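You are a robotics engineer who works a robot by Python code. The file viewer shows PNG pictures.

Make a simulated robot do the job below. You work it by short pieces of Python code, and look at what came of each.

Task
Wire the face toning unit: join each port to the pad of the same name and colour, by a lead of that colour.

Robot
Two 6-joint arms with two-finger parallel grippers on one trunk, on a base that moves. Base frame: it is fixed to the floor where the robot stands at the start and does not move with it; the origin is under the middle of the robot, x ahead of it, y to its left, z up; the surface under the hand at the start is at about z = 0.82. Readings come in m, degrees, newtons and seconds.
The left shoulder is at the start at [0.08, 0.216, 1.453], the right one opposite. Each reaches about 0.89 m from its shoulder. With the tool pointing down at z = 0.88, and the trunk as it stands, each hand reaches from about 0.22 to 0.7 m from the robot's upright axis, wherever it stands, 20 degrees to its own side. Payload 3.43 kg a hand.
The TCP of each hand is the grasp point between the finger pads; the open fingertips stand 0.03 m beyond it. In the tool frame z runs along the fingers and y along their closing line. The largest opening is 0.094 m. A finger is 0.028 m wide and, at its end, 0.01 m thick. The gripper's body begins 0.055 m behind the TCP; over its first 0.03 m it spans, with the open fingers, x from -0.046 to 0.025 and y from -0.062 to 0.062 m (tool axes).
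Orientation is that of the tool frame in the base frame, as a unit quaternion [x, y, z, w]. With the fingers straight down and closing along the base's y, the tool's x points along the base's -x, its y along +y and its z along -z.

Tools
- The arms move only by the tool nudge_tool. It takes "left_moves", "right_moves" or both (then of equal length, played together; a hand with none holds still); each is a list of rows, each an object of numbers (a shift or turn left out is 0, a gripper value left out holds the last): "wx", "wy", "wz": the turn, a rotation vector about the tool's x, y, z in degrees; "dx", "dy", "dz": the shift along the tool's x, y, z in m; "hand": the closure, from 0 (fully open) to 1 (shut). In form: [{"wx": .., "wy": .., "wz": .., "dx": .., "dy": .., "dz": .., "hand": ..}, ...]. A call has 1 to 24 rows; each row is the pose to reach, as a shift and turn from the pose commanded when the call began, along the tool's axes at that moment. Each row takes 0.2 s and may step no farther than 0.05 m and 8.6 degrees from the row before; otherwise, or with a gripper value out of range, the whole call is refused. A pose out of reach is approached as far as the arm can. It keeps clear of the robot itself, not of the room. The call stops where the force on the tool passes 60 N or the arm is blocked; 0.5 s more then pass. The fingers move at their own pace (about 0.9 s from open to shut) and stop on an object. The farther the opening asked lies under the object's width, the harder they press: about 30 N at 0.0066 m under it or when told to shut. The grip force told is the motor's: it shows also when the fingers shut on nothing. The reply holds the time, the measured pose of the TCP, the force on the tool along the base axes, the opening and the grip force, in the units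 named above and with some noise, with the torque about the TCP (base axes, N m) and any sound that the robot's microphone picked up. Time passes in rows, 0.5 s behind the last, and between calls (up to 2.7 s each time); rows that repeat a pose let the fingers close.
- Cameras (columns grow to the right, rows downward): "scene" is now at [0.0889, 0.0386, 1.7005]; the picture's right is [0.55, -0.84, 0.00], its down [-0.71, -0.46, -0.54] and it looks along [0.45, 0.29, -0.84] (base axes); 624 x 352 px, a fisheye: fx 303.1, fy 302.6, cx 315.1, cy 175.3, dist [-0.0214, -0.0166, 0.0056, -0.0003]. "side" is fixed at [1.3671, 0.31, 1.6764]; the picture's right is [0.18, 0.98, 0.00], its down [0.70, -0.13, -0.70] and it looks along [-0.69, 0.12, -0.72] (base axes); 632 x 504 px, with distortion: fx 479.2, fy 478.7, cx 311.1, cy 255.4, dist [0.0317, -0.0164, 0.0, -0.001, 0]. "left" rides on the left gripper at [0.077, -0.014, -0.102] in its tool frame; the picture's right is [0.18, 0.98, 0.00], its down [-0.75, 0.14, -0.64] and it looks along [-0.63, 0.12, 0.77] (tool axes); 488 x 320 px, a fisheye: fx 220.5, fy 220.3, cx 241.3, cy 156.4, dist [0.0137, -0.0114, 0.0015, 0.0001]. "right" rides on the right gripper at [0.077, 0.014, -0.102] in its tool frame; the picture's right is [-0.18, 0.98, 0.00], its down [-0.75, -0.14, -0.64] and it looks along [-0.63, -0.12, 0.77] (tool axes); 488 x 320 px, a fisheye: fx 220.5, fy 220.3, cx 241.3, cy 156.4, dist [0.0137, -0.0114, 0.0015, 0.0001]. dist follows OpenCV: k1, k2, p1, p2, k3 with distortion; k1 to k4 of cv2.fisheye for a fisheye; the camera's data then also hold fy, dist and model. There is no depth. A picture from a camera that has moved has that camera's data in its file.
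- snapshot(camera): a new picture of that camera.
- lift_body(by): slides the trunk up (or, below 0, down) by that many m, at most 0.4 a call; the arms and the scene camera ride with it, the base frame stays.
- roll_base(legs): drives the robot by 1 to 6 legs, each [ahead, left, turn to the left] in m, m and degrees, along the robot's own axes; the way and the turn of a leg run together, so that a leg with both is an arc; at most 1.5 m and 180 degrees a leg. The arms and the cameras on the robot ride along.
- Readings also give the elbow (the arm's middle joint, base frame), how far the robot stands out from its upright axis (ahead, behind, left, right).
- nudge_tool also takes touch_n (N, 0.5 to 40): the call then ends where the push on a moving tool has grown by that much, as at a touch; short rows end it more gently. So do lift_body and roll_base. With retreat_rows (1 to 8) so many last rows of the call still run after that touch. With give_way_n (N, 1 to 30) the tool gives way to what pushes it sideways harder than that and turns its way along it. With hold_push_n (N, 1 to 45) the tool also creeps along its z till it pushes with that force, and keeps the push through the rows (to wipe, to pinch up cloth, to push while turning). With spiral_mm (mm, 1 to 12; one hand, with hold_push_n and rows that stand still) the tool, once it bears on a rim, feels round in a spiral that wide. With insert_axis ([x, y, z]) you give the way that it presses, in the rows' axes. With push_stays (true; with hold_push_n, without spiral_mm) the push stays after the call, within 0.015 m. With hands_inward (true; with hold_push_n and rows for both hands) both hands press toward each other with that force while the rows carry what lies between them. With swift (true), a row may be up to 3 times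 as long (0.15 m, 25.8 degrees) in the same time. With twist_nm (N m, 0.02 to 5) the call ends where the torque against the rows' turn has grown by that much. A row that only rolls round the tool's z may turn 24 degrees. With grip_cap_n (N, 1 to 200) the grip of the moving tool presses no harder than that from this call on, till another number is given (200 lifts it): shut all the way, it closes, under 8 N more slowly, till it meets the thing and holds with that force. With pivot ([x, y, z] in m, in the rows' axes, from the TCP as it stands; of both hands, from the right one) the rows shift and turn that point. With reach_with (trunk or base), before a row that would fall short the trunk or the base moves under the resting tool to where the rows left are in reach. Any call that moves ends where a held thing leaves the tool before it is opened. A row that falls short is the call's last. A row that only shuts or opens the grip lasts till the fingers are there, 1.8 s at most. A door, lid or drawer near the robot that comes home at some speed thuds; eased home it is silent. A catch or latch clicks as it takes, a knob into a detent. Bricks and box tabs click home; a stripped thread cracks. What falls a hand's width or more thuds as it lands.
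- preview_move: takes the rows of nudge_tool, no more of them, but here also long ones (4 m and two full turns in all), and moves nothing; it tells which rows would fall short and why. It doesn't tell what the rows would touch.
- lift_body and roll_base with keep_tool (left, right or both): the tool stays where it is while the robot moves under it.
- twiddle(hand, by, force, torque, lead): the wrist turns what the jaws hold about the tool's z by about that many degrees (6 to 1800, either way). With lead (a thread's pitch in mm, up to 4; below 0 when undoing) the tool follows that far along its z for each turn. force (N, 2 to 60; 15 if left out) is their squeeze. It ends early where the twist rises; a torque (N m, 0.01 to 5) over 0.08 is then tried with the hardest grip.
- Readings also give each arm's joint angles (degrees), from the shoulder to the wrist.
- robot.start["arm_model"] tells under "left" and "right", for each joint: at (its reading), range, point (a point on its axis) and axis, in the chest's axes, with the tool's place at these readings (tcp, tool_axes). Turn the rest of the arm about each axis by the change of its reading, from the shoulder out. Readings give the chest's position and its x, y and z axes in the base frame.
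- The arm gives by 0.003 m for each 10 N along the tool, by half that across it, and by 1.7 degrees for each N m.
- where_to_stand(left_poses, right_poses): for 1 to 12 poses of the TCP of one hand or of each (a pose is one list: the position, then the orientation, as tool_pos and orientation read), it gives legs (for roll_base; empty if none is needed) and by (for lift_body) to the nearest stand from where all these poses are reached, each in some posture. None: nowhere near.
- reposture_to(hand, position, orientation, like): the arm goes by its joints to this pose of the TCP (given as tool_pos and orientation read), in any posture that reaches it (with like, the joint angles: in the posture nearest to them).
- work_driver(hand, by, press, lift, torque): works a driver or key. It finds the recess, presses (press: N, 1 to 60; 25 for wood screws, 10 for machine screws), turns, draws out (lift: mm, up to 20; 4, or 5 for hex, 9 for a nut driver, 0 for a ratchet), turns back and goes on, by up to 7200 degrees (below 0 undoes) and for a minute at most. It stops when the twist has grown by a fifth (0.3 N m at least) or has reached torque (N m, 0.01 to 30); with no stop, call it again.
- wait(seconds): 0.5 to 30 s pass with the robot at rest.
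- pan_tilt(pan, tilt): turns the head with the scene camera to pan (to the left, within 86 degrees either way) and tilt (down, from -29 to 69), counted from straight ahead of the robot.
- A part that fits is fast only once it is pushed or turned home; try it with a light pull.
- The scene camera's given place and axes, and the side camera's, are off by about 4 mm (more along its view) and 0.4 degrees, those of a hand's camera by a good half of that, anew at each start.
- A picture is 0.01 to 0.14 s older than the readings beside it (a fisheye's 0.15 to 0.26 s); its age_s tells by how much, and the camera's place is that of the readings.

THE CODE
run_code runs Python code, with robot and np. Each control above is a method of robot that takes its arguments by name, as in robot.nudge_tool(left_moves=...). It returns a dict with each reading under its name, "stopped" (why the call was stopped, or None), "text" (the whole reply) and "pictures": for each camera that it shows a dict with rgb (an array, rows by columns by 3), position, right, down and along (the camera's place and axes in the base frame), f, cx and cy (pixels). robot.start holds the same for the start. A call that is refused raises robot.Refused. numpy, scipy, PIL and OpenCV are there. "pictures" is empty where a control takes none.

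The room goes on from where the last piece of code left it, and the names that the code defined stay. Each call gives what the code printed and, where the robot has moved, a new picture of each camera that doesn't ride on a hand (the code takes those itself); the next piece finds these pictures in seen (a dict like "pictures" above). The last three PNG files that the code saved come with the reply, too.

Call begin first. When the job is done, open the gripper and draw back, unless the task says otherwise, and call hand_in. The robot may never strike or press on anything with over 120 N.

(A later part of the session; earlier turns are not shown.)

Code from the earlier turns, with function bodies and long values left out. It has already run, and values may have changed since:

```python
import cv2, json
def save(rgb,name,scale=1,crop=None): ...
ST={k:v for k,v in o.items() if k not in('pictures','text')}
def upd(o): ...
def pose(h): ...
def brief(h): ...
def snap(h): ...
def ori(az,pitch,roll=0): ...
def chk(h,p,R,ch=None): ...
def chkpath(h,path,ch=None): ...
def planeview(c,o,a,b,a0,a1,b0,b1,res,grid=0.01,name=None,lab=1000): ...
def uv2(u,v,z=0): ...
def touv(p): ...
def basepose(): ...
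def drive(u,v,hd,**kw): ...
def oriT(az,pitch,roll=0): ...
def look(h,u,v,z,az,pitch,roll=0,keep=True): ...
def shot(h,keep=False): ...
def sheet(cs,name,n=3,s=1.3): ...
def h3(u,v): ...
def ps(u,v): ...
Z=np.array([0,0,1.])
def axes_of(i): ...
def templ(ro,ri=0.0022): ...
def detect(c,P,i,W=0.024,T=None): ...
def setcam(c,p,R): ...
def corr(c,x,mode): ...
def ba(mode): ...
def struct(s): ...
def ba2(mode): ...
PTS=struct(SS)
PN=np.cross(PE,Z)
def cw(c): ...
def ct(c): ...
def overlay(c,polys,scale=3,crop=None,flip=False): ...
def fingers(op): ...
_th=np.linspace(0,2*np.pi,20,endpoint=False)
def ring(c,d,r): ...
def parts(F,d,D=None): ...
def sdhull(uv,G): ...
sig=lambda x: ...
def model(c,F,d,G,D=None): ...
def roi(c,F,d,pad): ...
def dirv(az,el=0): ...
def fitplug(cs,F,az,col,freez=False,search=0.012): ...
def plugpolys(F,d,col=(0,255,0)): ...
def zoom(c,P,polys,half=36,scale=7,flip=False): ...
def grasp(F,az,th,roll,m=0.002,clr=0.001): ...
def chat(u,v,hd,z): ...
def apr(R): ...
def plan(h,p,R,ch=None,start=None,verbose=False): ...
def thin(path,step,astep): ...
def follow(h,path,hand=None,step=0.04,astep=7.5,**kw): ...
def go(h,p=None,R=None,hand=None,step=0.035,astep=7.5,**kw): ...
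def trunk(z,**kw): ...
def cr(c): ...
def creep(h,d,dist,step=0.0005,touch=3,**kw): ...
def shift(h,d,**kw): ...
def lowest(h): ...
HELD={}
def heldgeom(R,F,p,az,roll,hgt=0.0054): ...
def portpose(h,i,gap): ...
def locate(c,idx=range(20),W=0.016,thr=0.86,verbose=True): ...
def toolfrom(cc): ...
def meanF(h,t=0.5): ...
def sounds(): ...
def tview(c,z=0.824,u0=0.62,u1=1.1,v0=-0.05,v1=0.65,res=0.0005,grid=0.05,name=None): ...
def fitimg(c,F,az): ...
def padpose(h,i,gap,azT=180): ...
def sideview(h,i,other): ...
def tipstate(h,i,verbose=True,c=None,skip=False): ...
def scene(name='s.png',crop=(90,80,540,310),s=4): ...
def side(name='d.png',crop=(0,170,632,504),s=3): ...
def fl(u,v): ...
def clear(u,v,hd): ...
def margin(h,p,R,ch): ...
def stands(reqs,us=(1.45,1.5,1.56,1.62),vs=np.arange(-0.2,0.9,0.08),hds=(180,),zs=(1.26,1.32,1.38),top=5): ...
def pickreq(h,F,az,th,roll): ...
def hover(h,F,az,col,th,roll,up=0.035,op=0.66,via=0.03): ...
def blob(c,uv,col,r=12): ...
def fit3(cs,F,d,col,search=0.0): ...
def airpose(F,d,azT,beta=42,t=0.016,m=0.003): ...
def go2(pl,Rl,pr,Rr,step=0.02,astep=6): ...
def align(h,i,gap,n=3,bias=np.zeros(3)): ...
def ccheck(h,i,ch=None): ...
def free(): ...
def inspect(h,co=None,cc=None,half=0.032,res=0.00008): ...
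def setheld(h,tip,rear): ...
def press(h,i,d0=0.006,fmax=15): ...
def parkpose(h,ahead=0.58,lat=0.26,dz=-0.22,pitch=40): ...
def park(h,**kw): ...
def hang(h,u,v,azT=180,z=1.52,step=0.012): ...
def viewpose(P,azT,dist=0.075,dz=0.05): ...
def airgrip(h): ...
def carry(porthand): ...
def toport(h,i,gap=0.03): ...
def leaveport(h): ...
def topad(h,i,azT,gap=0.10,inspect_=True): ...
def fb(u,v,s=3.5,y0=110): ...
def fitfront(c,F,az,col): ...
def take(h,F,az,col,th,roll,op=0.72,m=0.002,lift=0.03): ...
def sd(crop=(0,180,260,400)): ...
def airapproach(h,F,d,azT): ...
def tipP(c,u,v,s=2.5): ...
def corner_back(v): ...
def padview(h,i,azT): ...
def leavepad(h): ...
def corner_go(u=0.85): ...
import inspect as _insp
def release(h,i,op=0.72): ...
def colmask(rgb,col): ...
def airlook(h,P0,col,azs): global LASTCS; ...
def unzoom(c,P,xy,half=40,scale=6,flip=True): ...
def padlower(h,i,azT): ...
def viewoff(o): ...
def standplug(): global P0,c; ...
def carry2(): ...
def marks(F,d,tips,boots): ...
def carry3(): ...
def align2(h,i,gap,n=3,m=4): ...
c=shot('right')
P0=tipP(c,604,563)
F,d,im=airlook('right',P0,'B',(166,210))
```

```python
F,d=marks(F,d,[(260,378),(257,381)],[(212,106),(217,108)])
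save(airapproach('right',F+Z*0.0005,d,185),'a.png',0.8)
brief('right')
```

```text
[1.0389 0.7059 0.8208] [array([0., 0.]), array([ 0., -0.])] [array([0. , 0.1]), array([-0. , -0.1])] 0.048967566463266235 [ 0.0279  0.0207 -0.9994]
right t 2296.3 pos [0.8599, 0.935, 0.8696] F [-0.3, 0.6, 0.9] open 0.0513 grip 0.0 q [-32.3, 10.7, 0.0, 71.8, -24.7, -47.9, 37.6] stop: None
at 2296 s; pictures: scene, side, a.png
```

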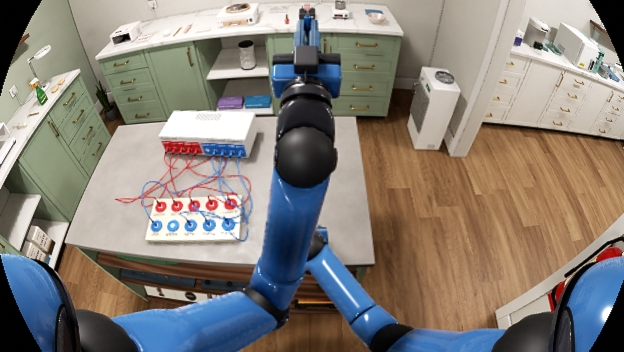

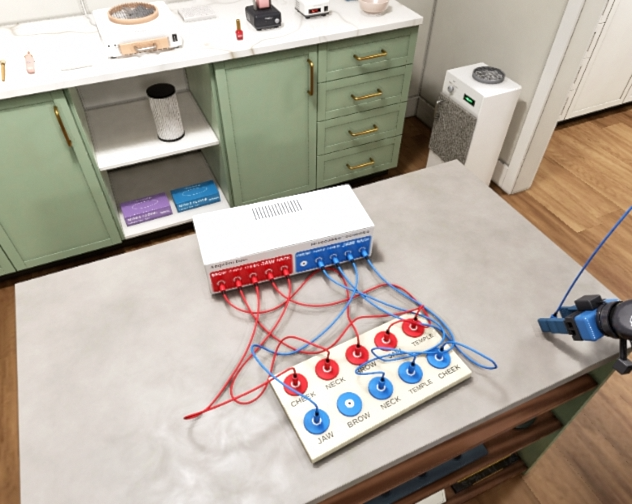

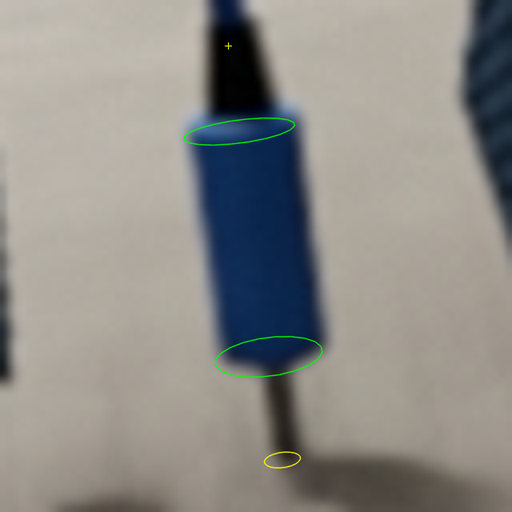

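```python
save(airgrip('right'),'a.png',0.8)
brief('right'); print(HELD)
```

```text
>> left_mean force: [0.19, -0.33, -0.35] | right_mean force: [-0.07, -0.26, 0.07] | right joints allow a turn about the tool's z of: [130.0, -210.0] | stops so far: 1
right t 2298.5 pos [0.8595, 0.9347, 0.87] F [0.1, -0.4, -0.2] open 0.0102 grip 30.2 q [-32.4, 10.9, 0.0, 71.6, -25.1, -48.2, 38.4] stop: None
right t 2299.0 pos [0.8595, 0.9347, 0.87] F [0.2, 0.2, 0.6] open 0.0102 grip 29.8 q [-32.4, 10.9, 0.0, 71.6, -25.1, -48.2, 38.4] stop: None
{'left': (array([-0.0152,  0.    ,  0.035 ]), array([-0.9384,  0.    ,  0.3457])), 'right': (array([0.0107, 0.    , 0.0379]), array([0.682 , 0.    , 0.7314]))}
at 2299 s; pictures: scene, side, a.png
```

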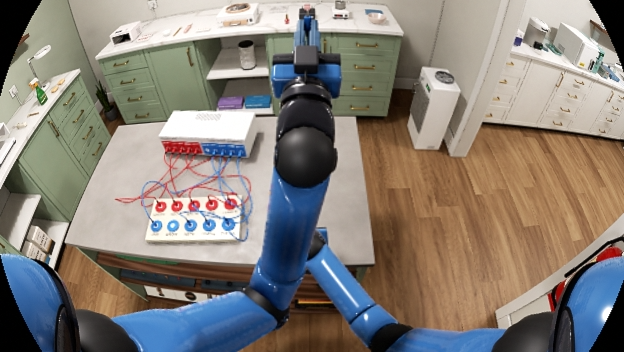

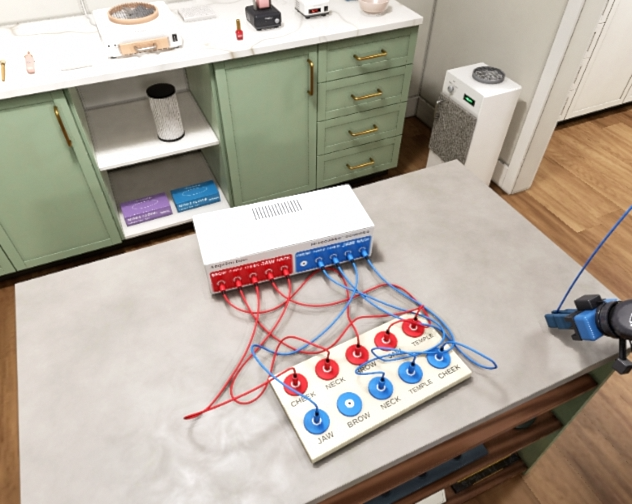

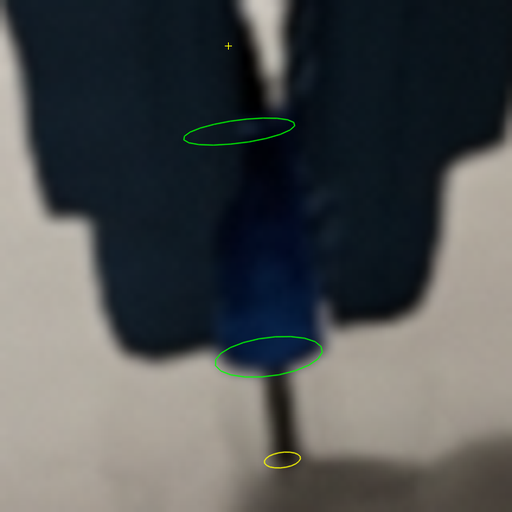

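```python
carry3()
brief('left'); brief('right')
drive(1.58,0.38,180); drive(1.44,0.38,180)
brief('left'); brief('right')
```

```text
left t 2306.5 pos [0.7473, 0.822, 1.3695] F [-0.7, 0.1, -0.1] open 0.0105 grip 30.0 q [-15.3, 37.3, 0.0, 111.9, -14.8, -79.8, 8.2] stop: None
right t 2306.5 pos [0.7807, 1.1072, 1.2705] F [0.3, -0.7, 0.3] open 0.0102 grip 29.8 q [-1.9, 26.0, 0.0, 126.7, 8.0, -104.7, -4.7] stop: None
  >> stops so far: 1
base [   1.582    0.382 -179.979] odo [1.4485, 0.7413, -166.3] chest [1.4478, 0.7429, 1.4525] stop None
  >> stops so far: 1
base [   1.439    0.379 -179.95 ] odo [1.3075, 0.7055, -166.4] chest [1.3095, 0.7064, 1.4513] stop None
left t 2311.6 pos [0.6515, 0.4443, 1.3691] F [1.3, -0.1, -0.5] open 0.0105 grip 30.0 q [-15.3, 37.3, 0.0, 111.9, -14.8, -79.8, 8.2] stop: None
right t 2311.6 pos [0.6873, 0.7296, 1.2698] F [0.2, 0.4, 0.1] open 0.0102 grip 30.2 q [-2.0, 26.0, 0.0, 126.7, 8.0, -104.7, -4.7] stop: None
at 2312 s; pictures: scene, side
```

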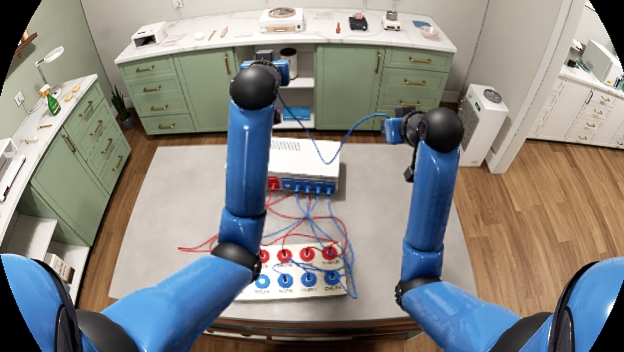

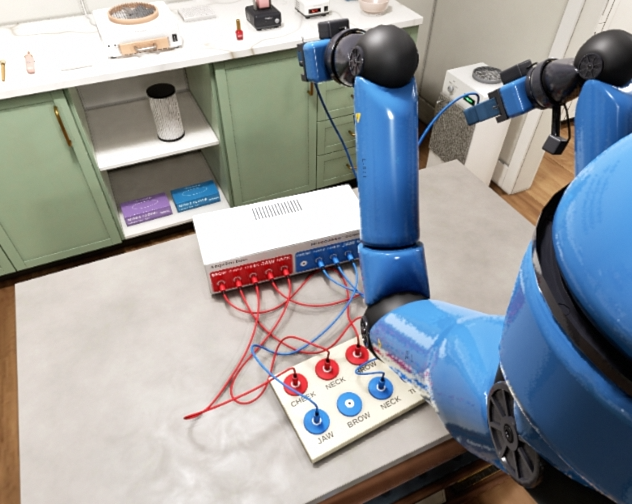

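```python
trunk(1.33); go('right',uv2(0.82,0.56,1.22),oriT(192,36),step=0.015); trunk(1.25)
brief('left'); brief('right')
```

```text
left t 2318.6 pos [0.6533, 0.4445, 1.1689] F [0.7, 0.6, -0.7] open 0.0105 grip 29.7 q [-15.4, 37.3, 0.0, 111.8, -14.9, -79.8, 8.2] stop: None
right t 2318.6 pos [0.665, 0.736, 1.1395] F [0.2, -0.2, -0.6] open 0.0101 grip 30.0 q [0.0, 34.9, 0.0, 125.6, 9.7, -106.9, -4.3] stop: None
at 2319 s; pictures: scene, side
```

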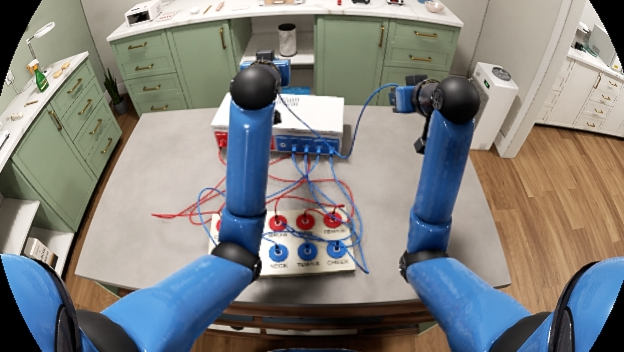

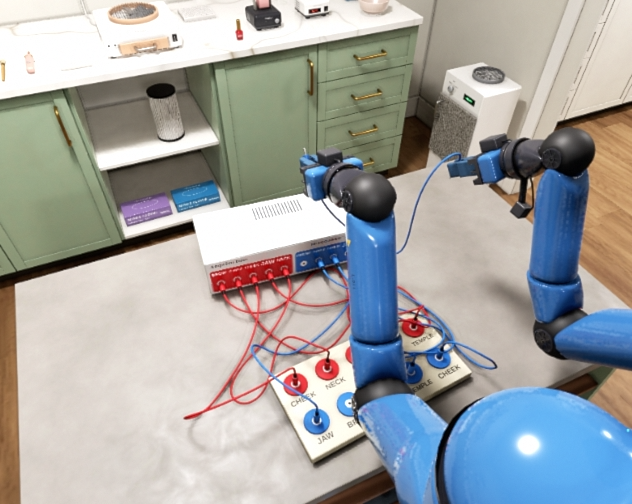

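```python
save(toport('left',5),'a.png',0.9)
brief('left'); brief('right')
```

```text
at depth (np.float64(28.1), array([-10.,  45.,   0.,  62.,  -2., -87.,   5.])) hover (np.float64(17.9), array([-11.,  33.,   0.,  84.,  -2., -97.,   5.]))
no sockets seen
gap 30.9 lateral [ 0.  -0.3 -0.9] tilt 0.2
left t 2325.1 pos [0.6684, 0.4409, 0.8862] F [0.1, -0.1, 0.0] open 0.0105 grip 30.2 q [-11.0, 36.2, 0.0, 78.7, -2.0, -95.0, 4.9] stop: None
right t 2325.1 pos [0.6641, 0.7375, 1.1393] F [0.6, -0.1, 0.4] open 0.0102 grip 29.8 q [0.0, 34.9, 0.0, 125.7, 9.7, -106.8, -4.3] stop: None
at 2325 s; pictures: scene, side, a.png
```

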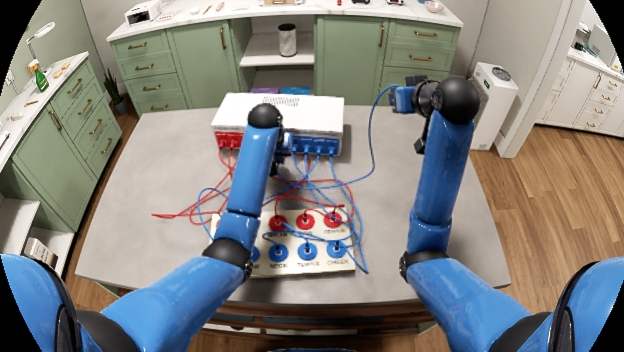

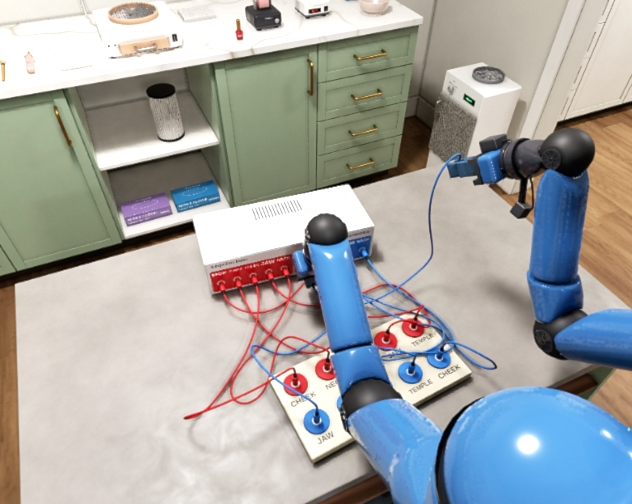

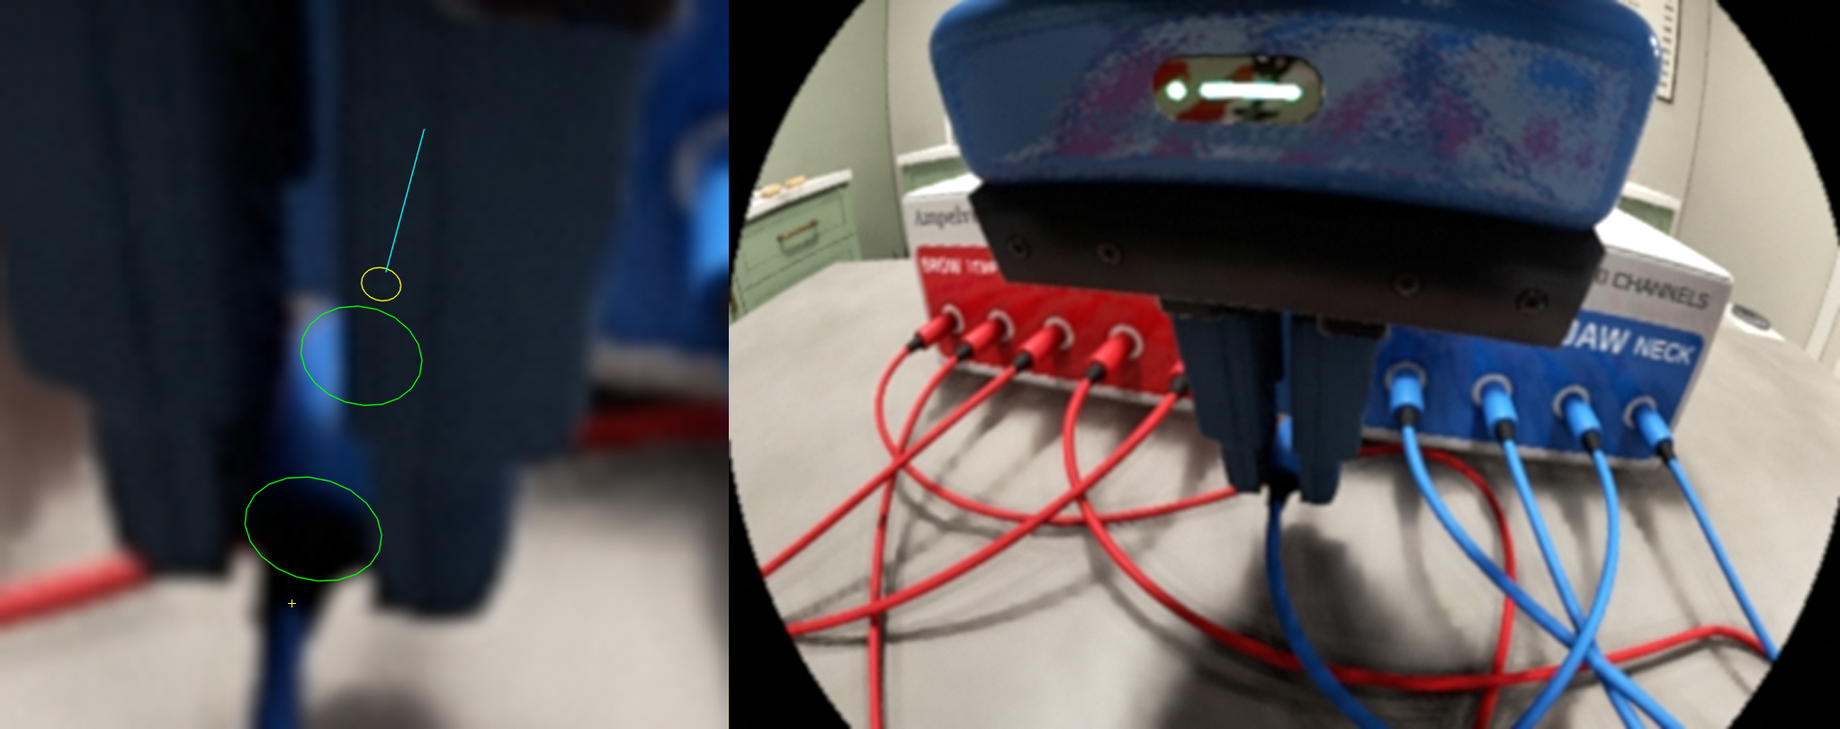

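```python
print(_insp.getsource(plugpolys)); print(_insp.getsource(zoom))
c=locate(shot('left'),[5,16])
ims=[]
for i in [2,3,6,7]:
    a=np.cross(PN,Z); a/=np.linalg.norm(a); b=np.cross(PN,a)
    t=np.linspace(0,2*np.pi,40)
    ring=[PTS[i]+0.0085*(a*np.cos(x)+b*np.sin(x)) for x in t]
    ims.append(zoom(c,PTS[i]+PN*0.006,plugpolys(PTS[i],-PN)+[(ring,(255,255,0))],22,10,True))
save(np.hstack(ims),'a.png',1.0)
```

```text
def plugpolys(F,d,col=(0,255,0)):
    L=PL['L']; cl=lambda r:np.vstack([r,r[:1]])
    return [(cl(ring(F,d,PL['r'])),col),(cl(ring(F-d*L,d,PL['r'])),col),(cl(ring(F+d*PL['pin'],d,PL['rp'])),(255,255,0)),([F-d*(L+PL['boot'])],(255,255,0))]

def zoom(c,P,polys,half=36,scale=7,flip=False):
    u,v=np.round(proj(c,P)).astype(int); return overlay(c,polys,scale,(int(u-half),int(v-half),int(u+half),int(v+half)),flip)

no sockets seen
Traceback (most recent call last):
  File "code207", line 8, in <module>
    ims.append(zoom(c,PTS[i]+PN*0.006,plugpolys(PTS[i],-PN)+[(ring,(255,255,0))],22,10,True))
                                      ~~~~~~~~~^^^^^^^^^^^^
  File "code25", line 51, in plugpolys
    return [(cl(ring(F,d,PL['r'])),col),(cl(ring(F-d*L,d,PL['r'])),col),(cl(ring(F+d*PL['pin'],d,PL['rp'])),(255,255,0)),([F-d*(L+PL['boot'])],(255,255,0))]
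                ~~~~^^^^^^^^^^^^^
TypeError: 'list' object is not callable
at 2326 s; pictures: scene, side
```

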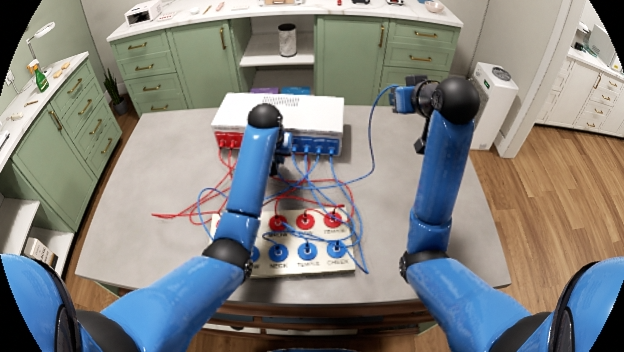

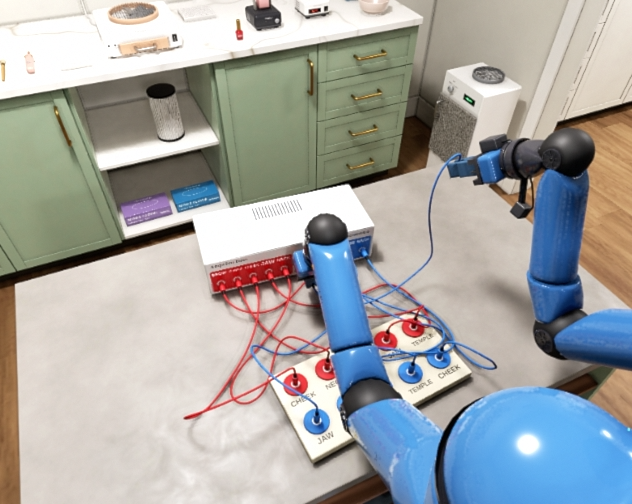

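```python
def ring(c,d,r):
    a=np.cross(d,[0.3,0.5,0.81]); a/=np.linalg.norm(a); b=np.cross(d,a)
    return c+r*(np.cos(_th)[:,None]*a+np.sin(_th)[:,None]*b)
c=locate(shot('left'),[5,16])
ims=[]
for i in [2,3,6,7]:
    rg=ring(PTS[i],PN,0.0085); rg=np.vstack([rg,rg[:1]])
    ims.append(zoom(c,PTS[i]+PN*0.006,plugpolys(PTS[i],-PN)+[(rg,(255,255,0))],22,10,True))
save(np.hstack(ims),'a.png',1.0)
```

```text
no sockets seen
at 2326 s; pictures: scene, side, a.png
```

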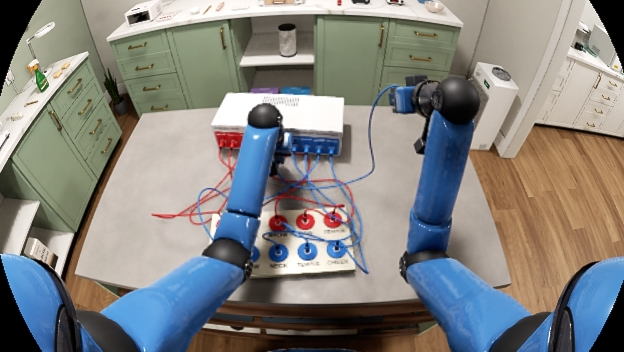

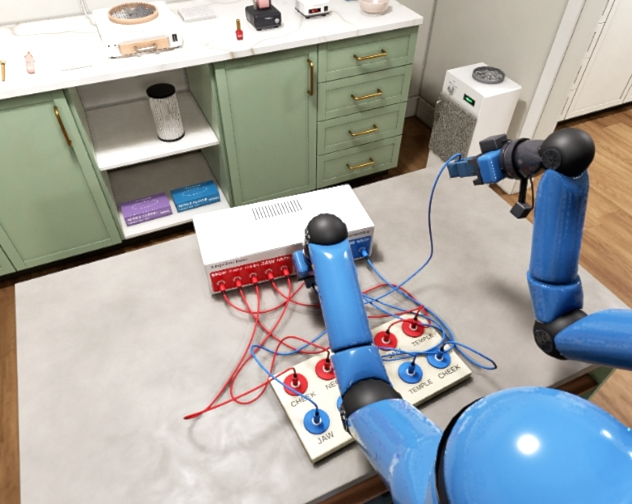

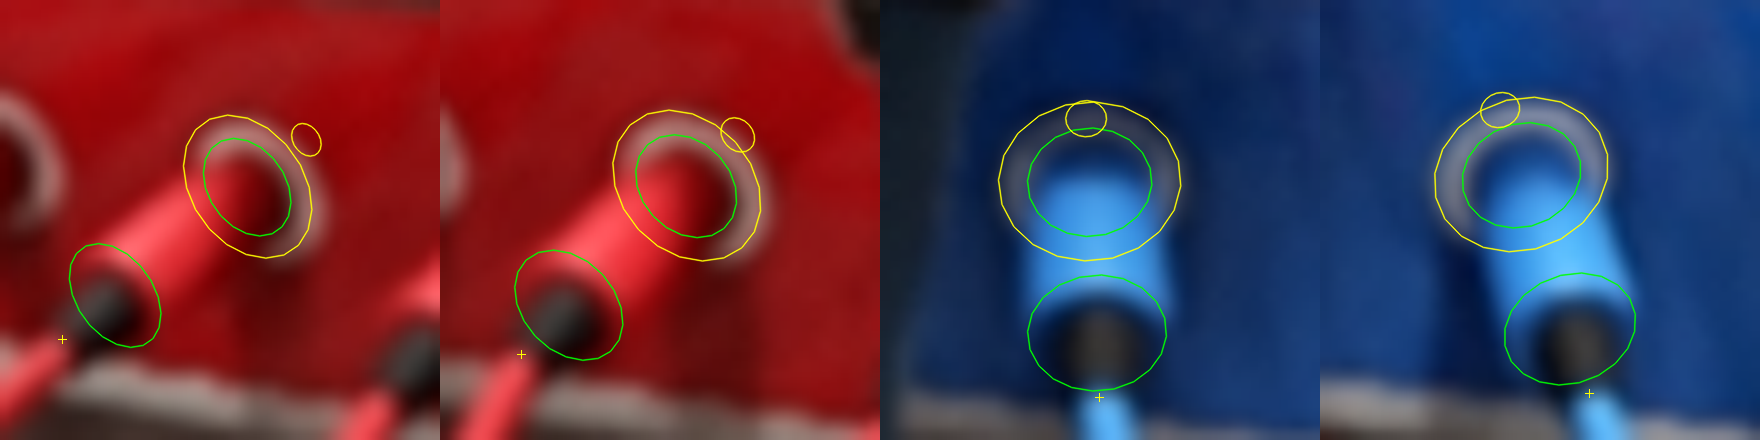

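```python
align('left',5,0.006,4)
ok=press('left',5); print(ok)
c=shot('left'); save(cv2.resize(c['rgb'][::-1,::-1],(976,640),interpolation=cv2.INTER_CUBIC),'a.png',1.0)
```

```text
no sockets seen
gap 30.9 lateral [ 0.  -0.2 -0.9] tilt 0.2
no sockets seen
gap 6.3 lateral [ 0.  -0.3  0.9] tilt 0.3
no sockets seen
gap 6.5 lateral [-0.   0.1  0.4] tilt 0.2
no sockets seen
gap 6.8 lateral [ 0.  -0.  -0.8] tilt 0.2
  enter gap -3.8 Fn 2.2 side [-0.1  0.6  0.7]  []
  push gap -10.4 Fn 7.5 side [-0.1  1.   0.6]  []
  push gap -11.5 Fn 5.7 side [-0.1  0.9  0.7] touch ['heard: snap']
  ease gap -12.2 Fn -1.8 side [ 0.  -0.1  0.8]  []
HOLDS
True
at 2348 s; pictures: scene, side, a.png
```

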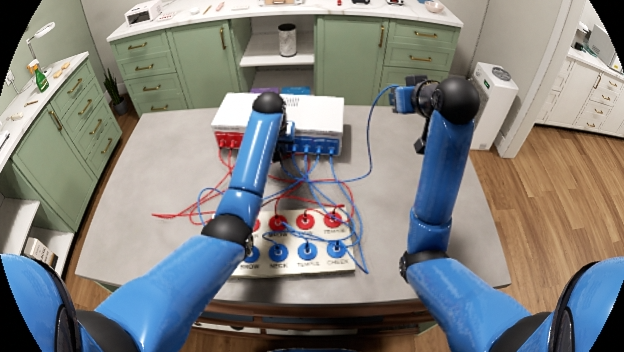

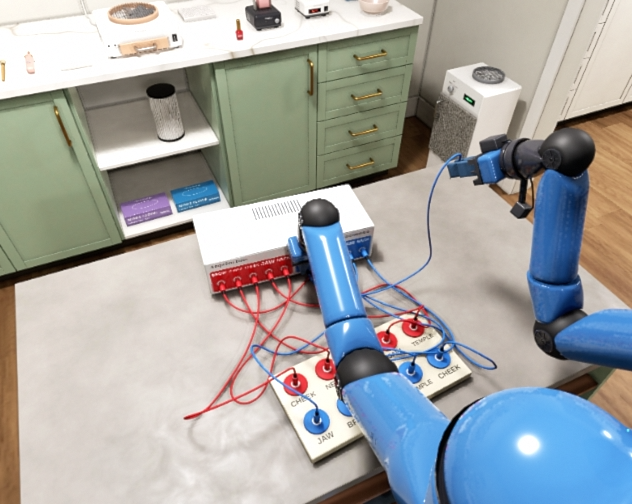

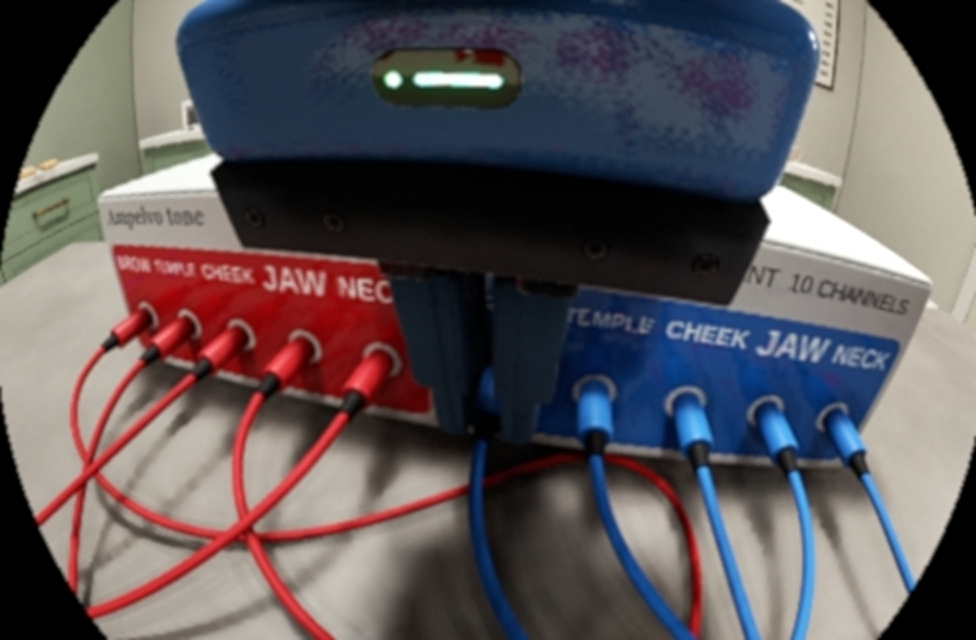

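```python
im=release('left',5,0.78)
c=shot('left')
save(np.hstack([cv2.resize(im,(640,640)),cv2.resize(c['rgb'][::-1,::-1],(976,640),interpolation=cv2.INTER_CUBIC)]),'a.png',1.0)
leaveport('left'); park('left',ahead=0.64,lat=0.30,dz=-0.14,pitch=35)
brief('left'); brief('right')
```

```text
released 5 []
left t 2355.9 pos [0.7611, 0.2636, 1.1079] F [0.1, 0.0, 0.3] open 0.0202 grip 0.0 q [12.2, 31.6, 0.0, 121.1, 10.2, -98.1, -5.5] stop: None
right t 2355.9 pos [0.6646, 0.7361, 1.1407] F [-0.1, -0.4, 0.3] open 0.0102 grip 29.9 q [0.0, 34.9, 0.0, 125.7, 9.7, -106.8, -4.3] stop: None
at 2356 s; pictures: scene, side, a.png
```

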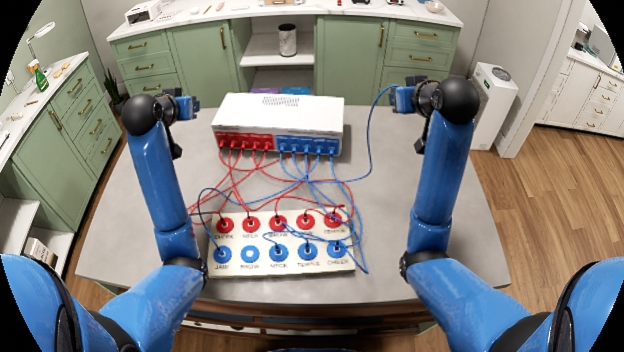

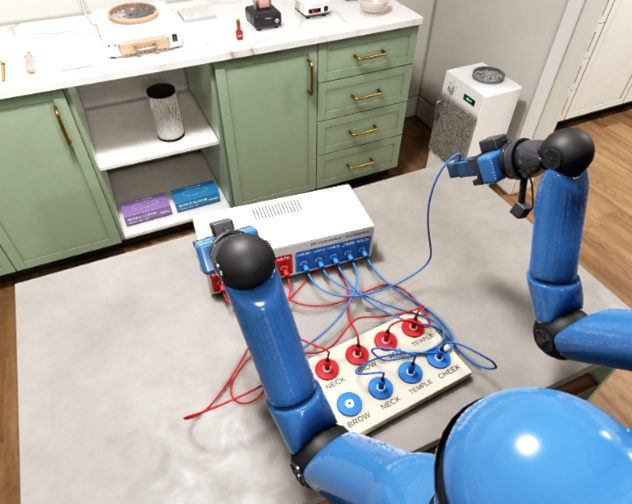

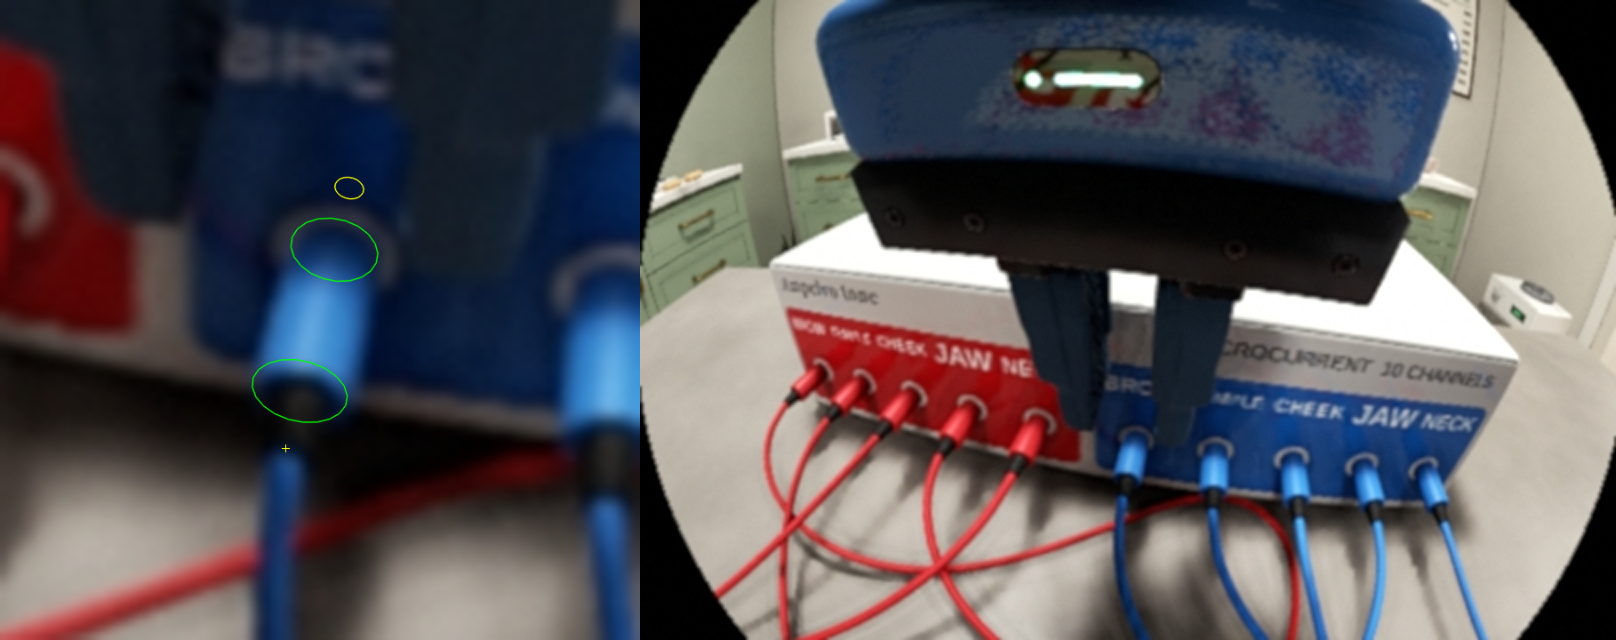

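```python
go('right',uv2(0.84,0.53,1.11),oriT(188,42),step=0.015)
trunk(1.36)
drive(1.55,0.26,180)
brief('right'); print(touv(pose('right')[0]))
drive(1.55,0.12,180)
brief('right'); print(touv(pose('right')[0]))
ccheck('right',16)
print(chk('right',*padpose('right',16,0.125,172)), chk('right',*padpose('right',16,-0.02,172)))
```

```text
>> stops so far: 1
base [  1.551   0.26  179.997] odo [1.4466, 0.6173, -166.3] chest [1.4463, 0.6173, 1.3584] stop None
right t 2362.0 pos [0.8267, 0.6239, 1.2206] F [-0.3, 0.4, -1.5] open 0.0102 grip 30.0 q [-6.3, 32.6, 0.0, 127.1, 1.6, -111.6, -0.4] stop: None
[0.9502 0.412  1.2206]
  >> stops so far: 1
base [   1.549    0.118 -179.997] odo [1.4781, 0.4817, -166.7] chest [1.478, 0.4786, 1.3572] stop None
right t 2364.0 pos [0.8588, 0.4874, 1.2209] F [0.8, 0.3, 0.3] open 0.0102 grip 30.0 q [-6.3, 32.6, 0.0, 127.1, 1.6, -111.6, -0.4] stop: None
[0.9493 0.2718 1.2209]
at depth (np.float64(35.6), array([-22.,  -9.,   0., 111., -17., -62.,  25.])) hover (np.float64(25.0), array([-22.,  -7.,   0., 122., -15., -75.,  21.]))
(np.float64(17.6), array([-26.,   0.,   0., 129., -22., -92.,  26.])) (np.float64(37.2), array([-26.,  -7.,   0., 110., -24., -67.,  37.]))
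at 2364 s; pictures: scene, side
```

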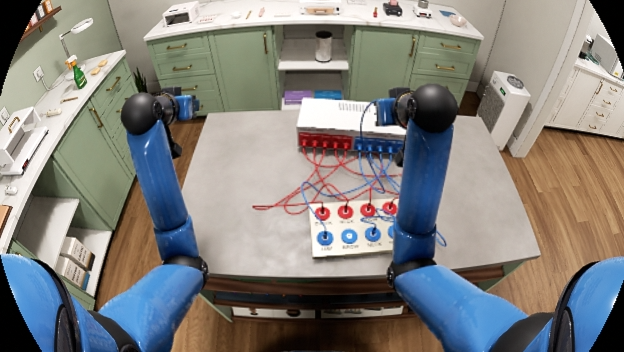

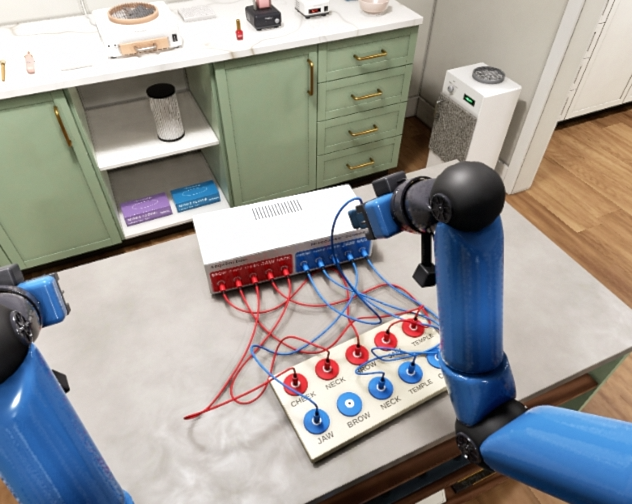

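```python
go('right',uv2(0.94,0.20,1.12),oriT(178,45),step=0.015)
side('b.png',crop=(170,170,530,480),s=3)
p,R=padpose('right',16,0.125,172)
go('right',p+Z*0.03,R,step=0.012); go('right',p,R,step=0.008)
brief('right')
c=shot('right'); save(cv2.resize(c['rgb'][::-1,::-1],(976,640),interpolation=cv2.INTER_CUBIC),'a.png',1.0)
```

```text
right t 2370.8 pos [0.9728, 0.4608, 1.0196] F [0.8, -0.2, 0.0] open 0.0103 grip 29.6 q [-26.5, 0.6, 0.0, 128.9, -22.8, -91.6, 25.9] stop: None
at 2371 s; pictures: scene, side, b.png, a.png
```

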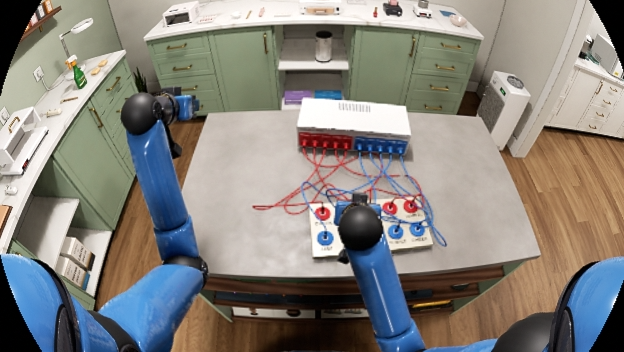

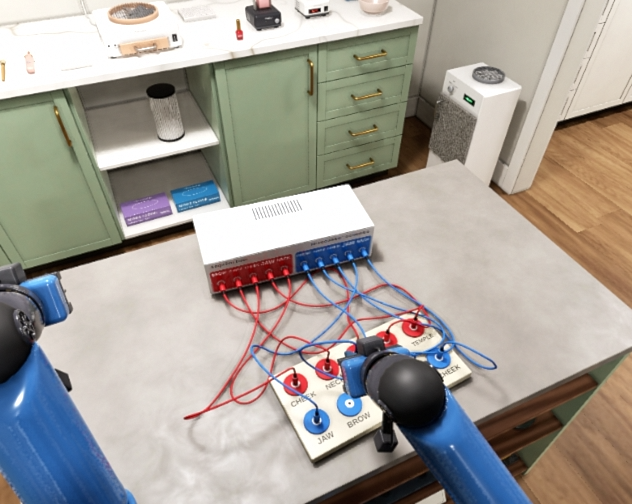

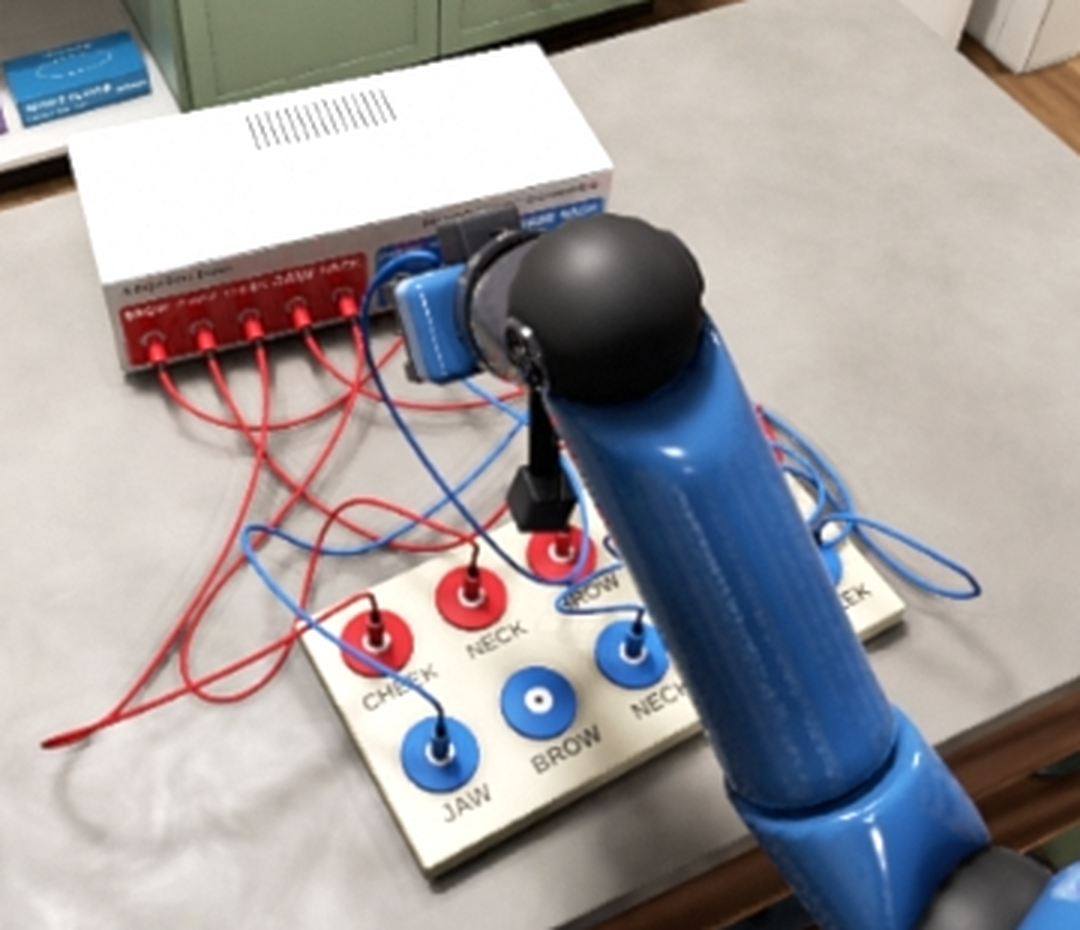

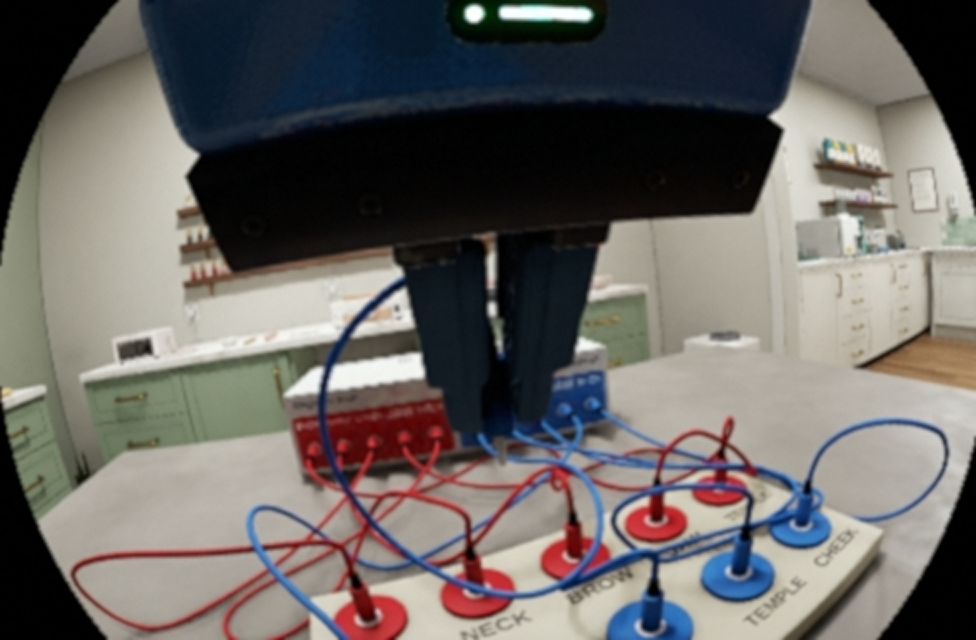

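```python
padview('right',16,172)
brief('left')
```

```text
(np.float64(20.7), array([-15.,  20.,   0., 103.,  36., -94., -45.]))
no sockets seen
no sockets seen
gap 124.6 lateral [-0.3  0.4  0. ] tilt 0.2
right view dist 0.197 off-normal 22
left t 2376.3 pos [0.9306, 0.3837, 1.0245] F [1.1, -0.7, 0.5] open 0.0084 grip 0.1 q [-14.8, 19.7, 0.0, 103.3, 35.7, -94.2, -45.1] stop: None
at 2376 s; pictures: scene, side, a.png, b.png
```

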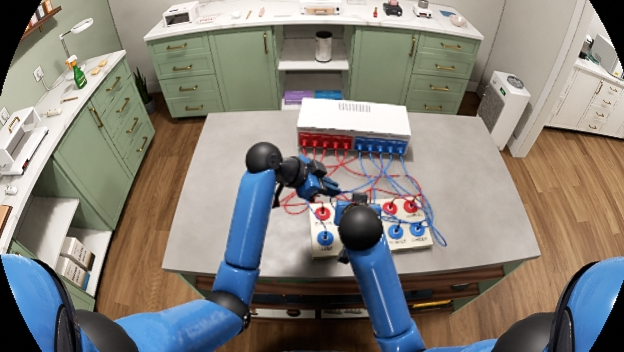

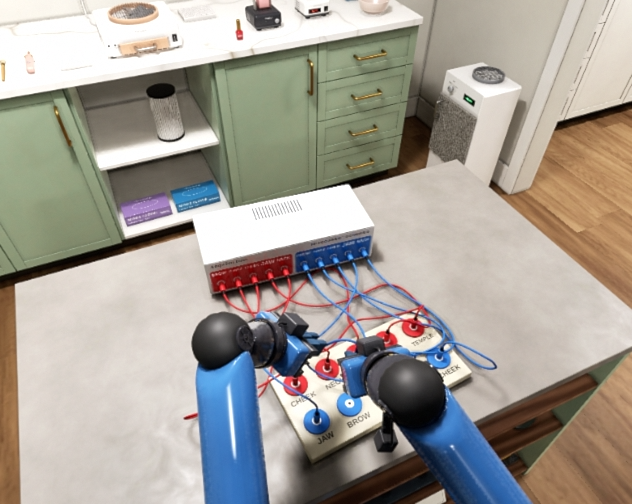

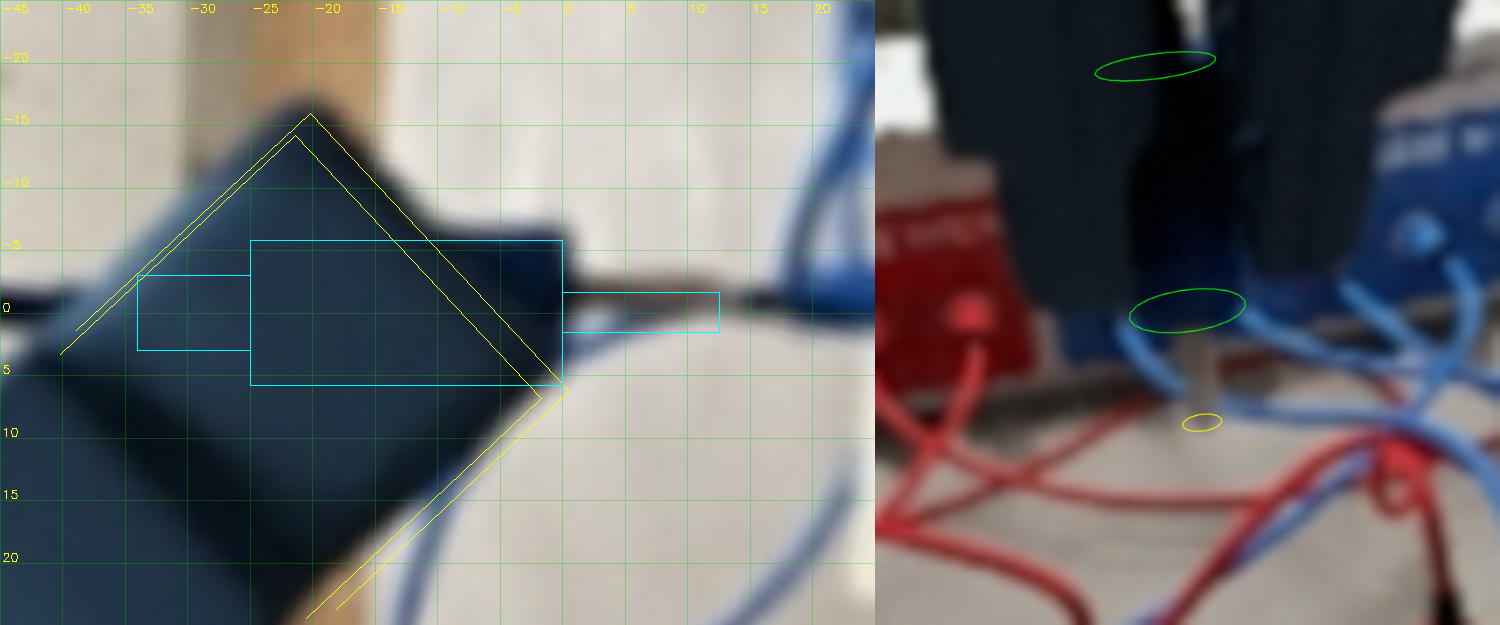

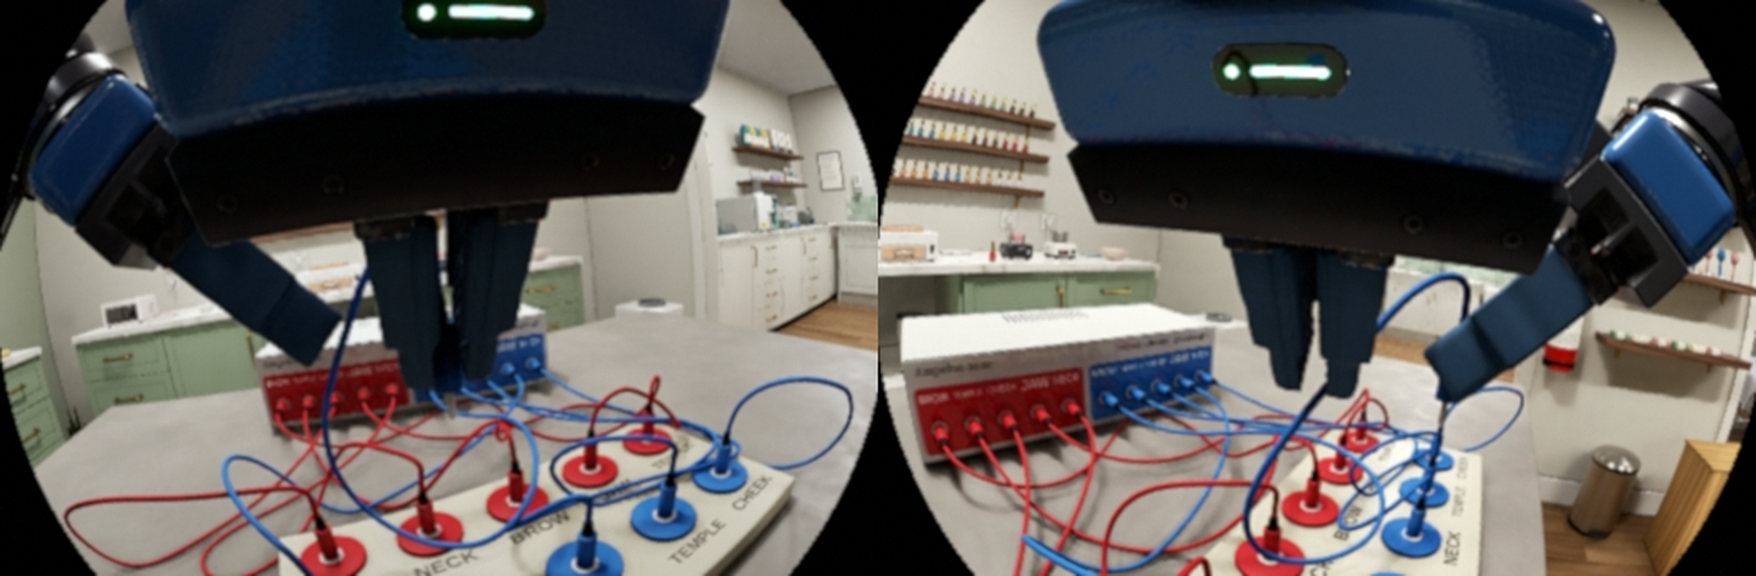

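```python
setheld('right',(13,-0.7),(-42,0.5))
viewoff('left')
go('right',*padpose('right',16,0.07,172),step=0.008)
c1=shot('right')
go('right',*padpose('right',16,0.035,172),step=0.006)
im,cc,_=sideview('right',16,None)
save(np.hstack([cv2.resize(im,(640,640)),cv2.resize(cc['rgb'][::-1,::-1],(976,640),interpolation=cv2.INTER_CUBIC)]),'a.png',1.0)
brief('right')
```

```text
(array([0.0107, 0.    , 0.0385]), array([0.6659, 0.    , 0.7461])) turn -1.2
sockets [16] shift mm [ 0.3 -0.4 -0.5] rms px 0.01
gap 34.7 lateral [-0.7  0.2  0. ] tilt 0.4
right t 2384.4 pos [0.9719, 0.4601, 0.9312] F [-0.6, 0.5, 0.0] open 0.0102 grip 30.2 q [-26.0, -4.8, 0.0, 118.0, -22.2, -77.8, 31.5] stop: None
at 2384 s; pictures: scene, side, a.png
```

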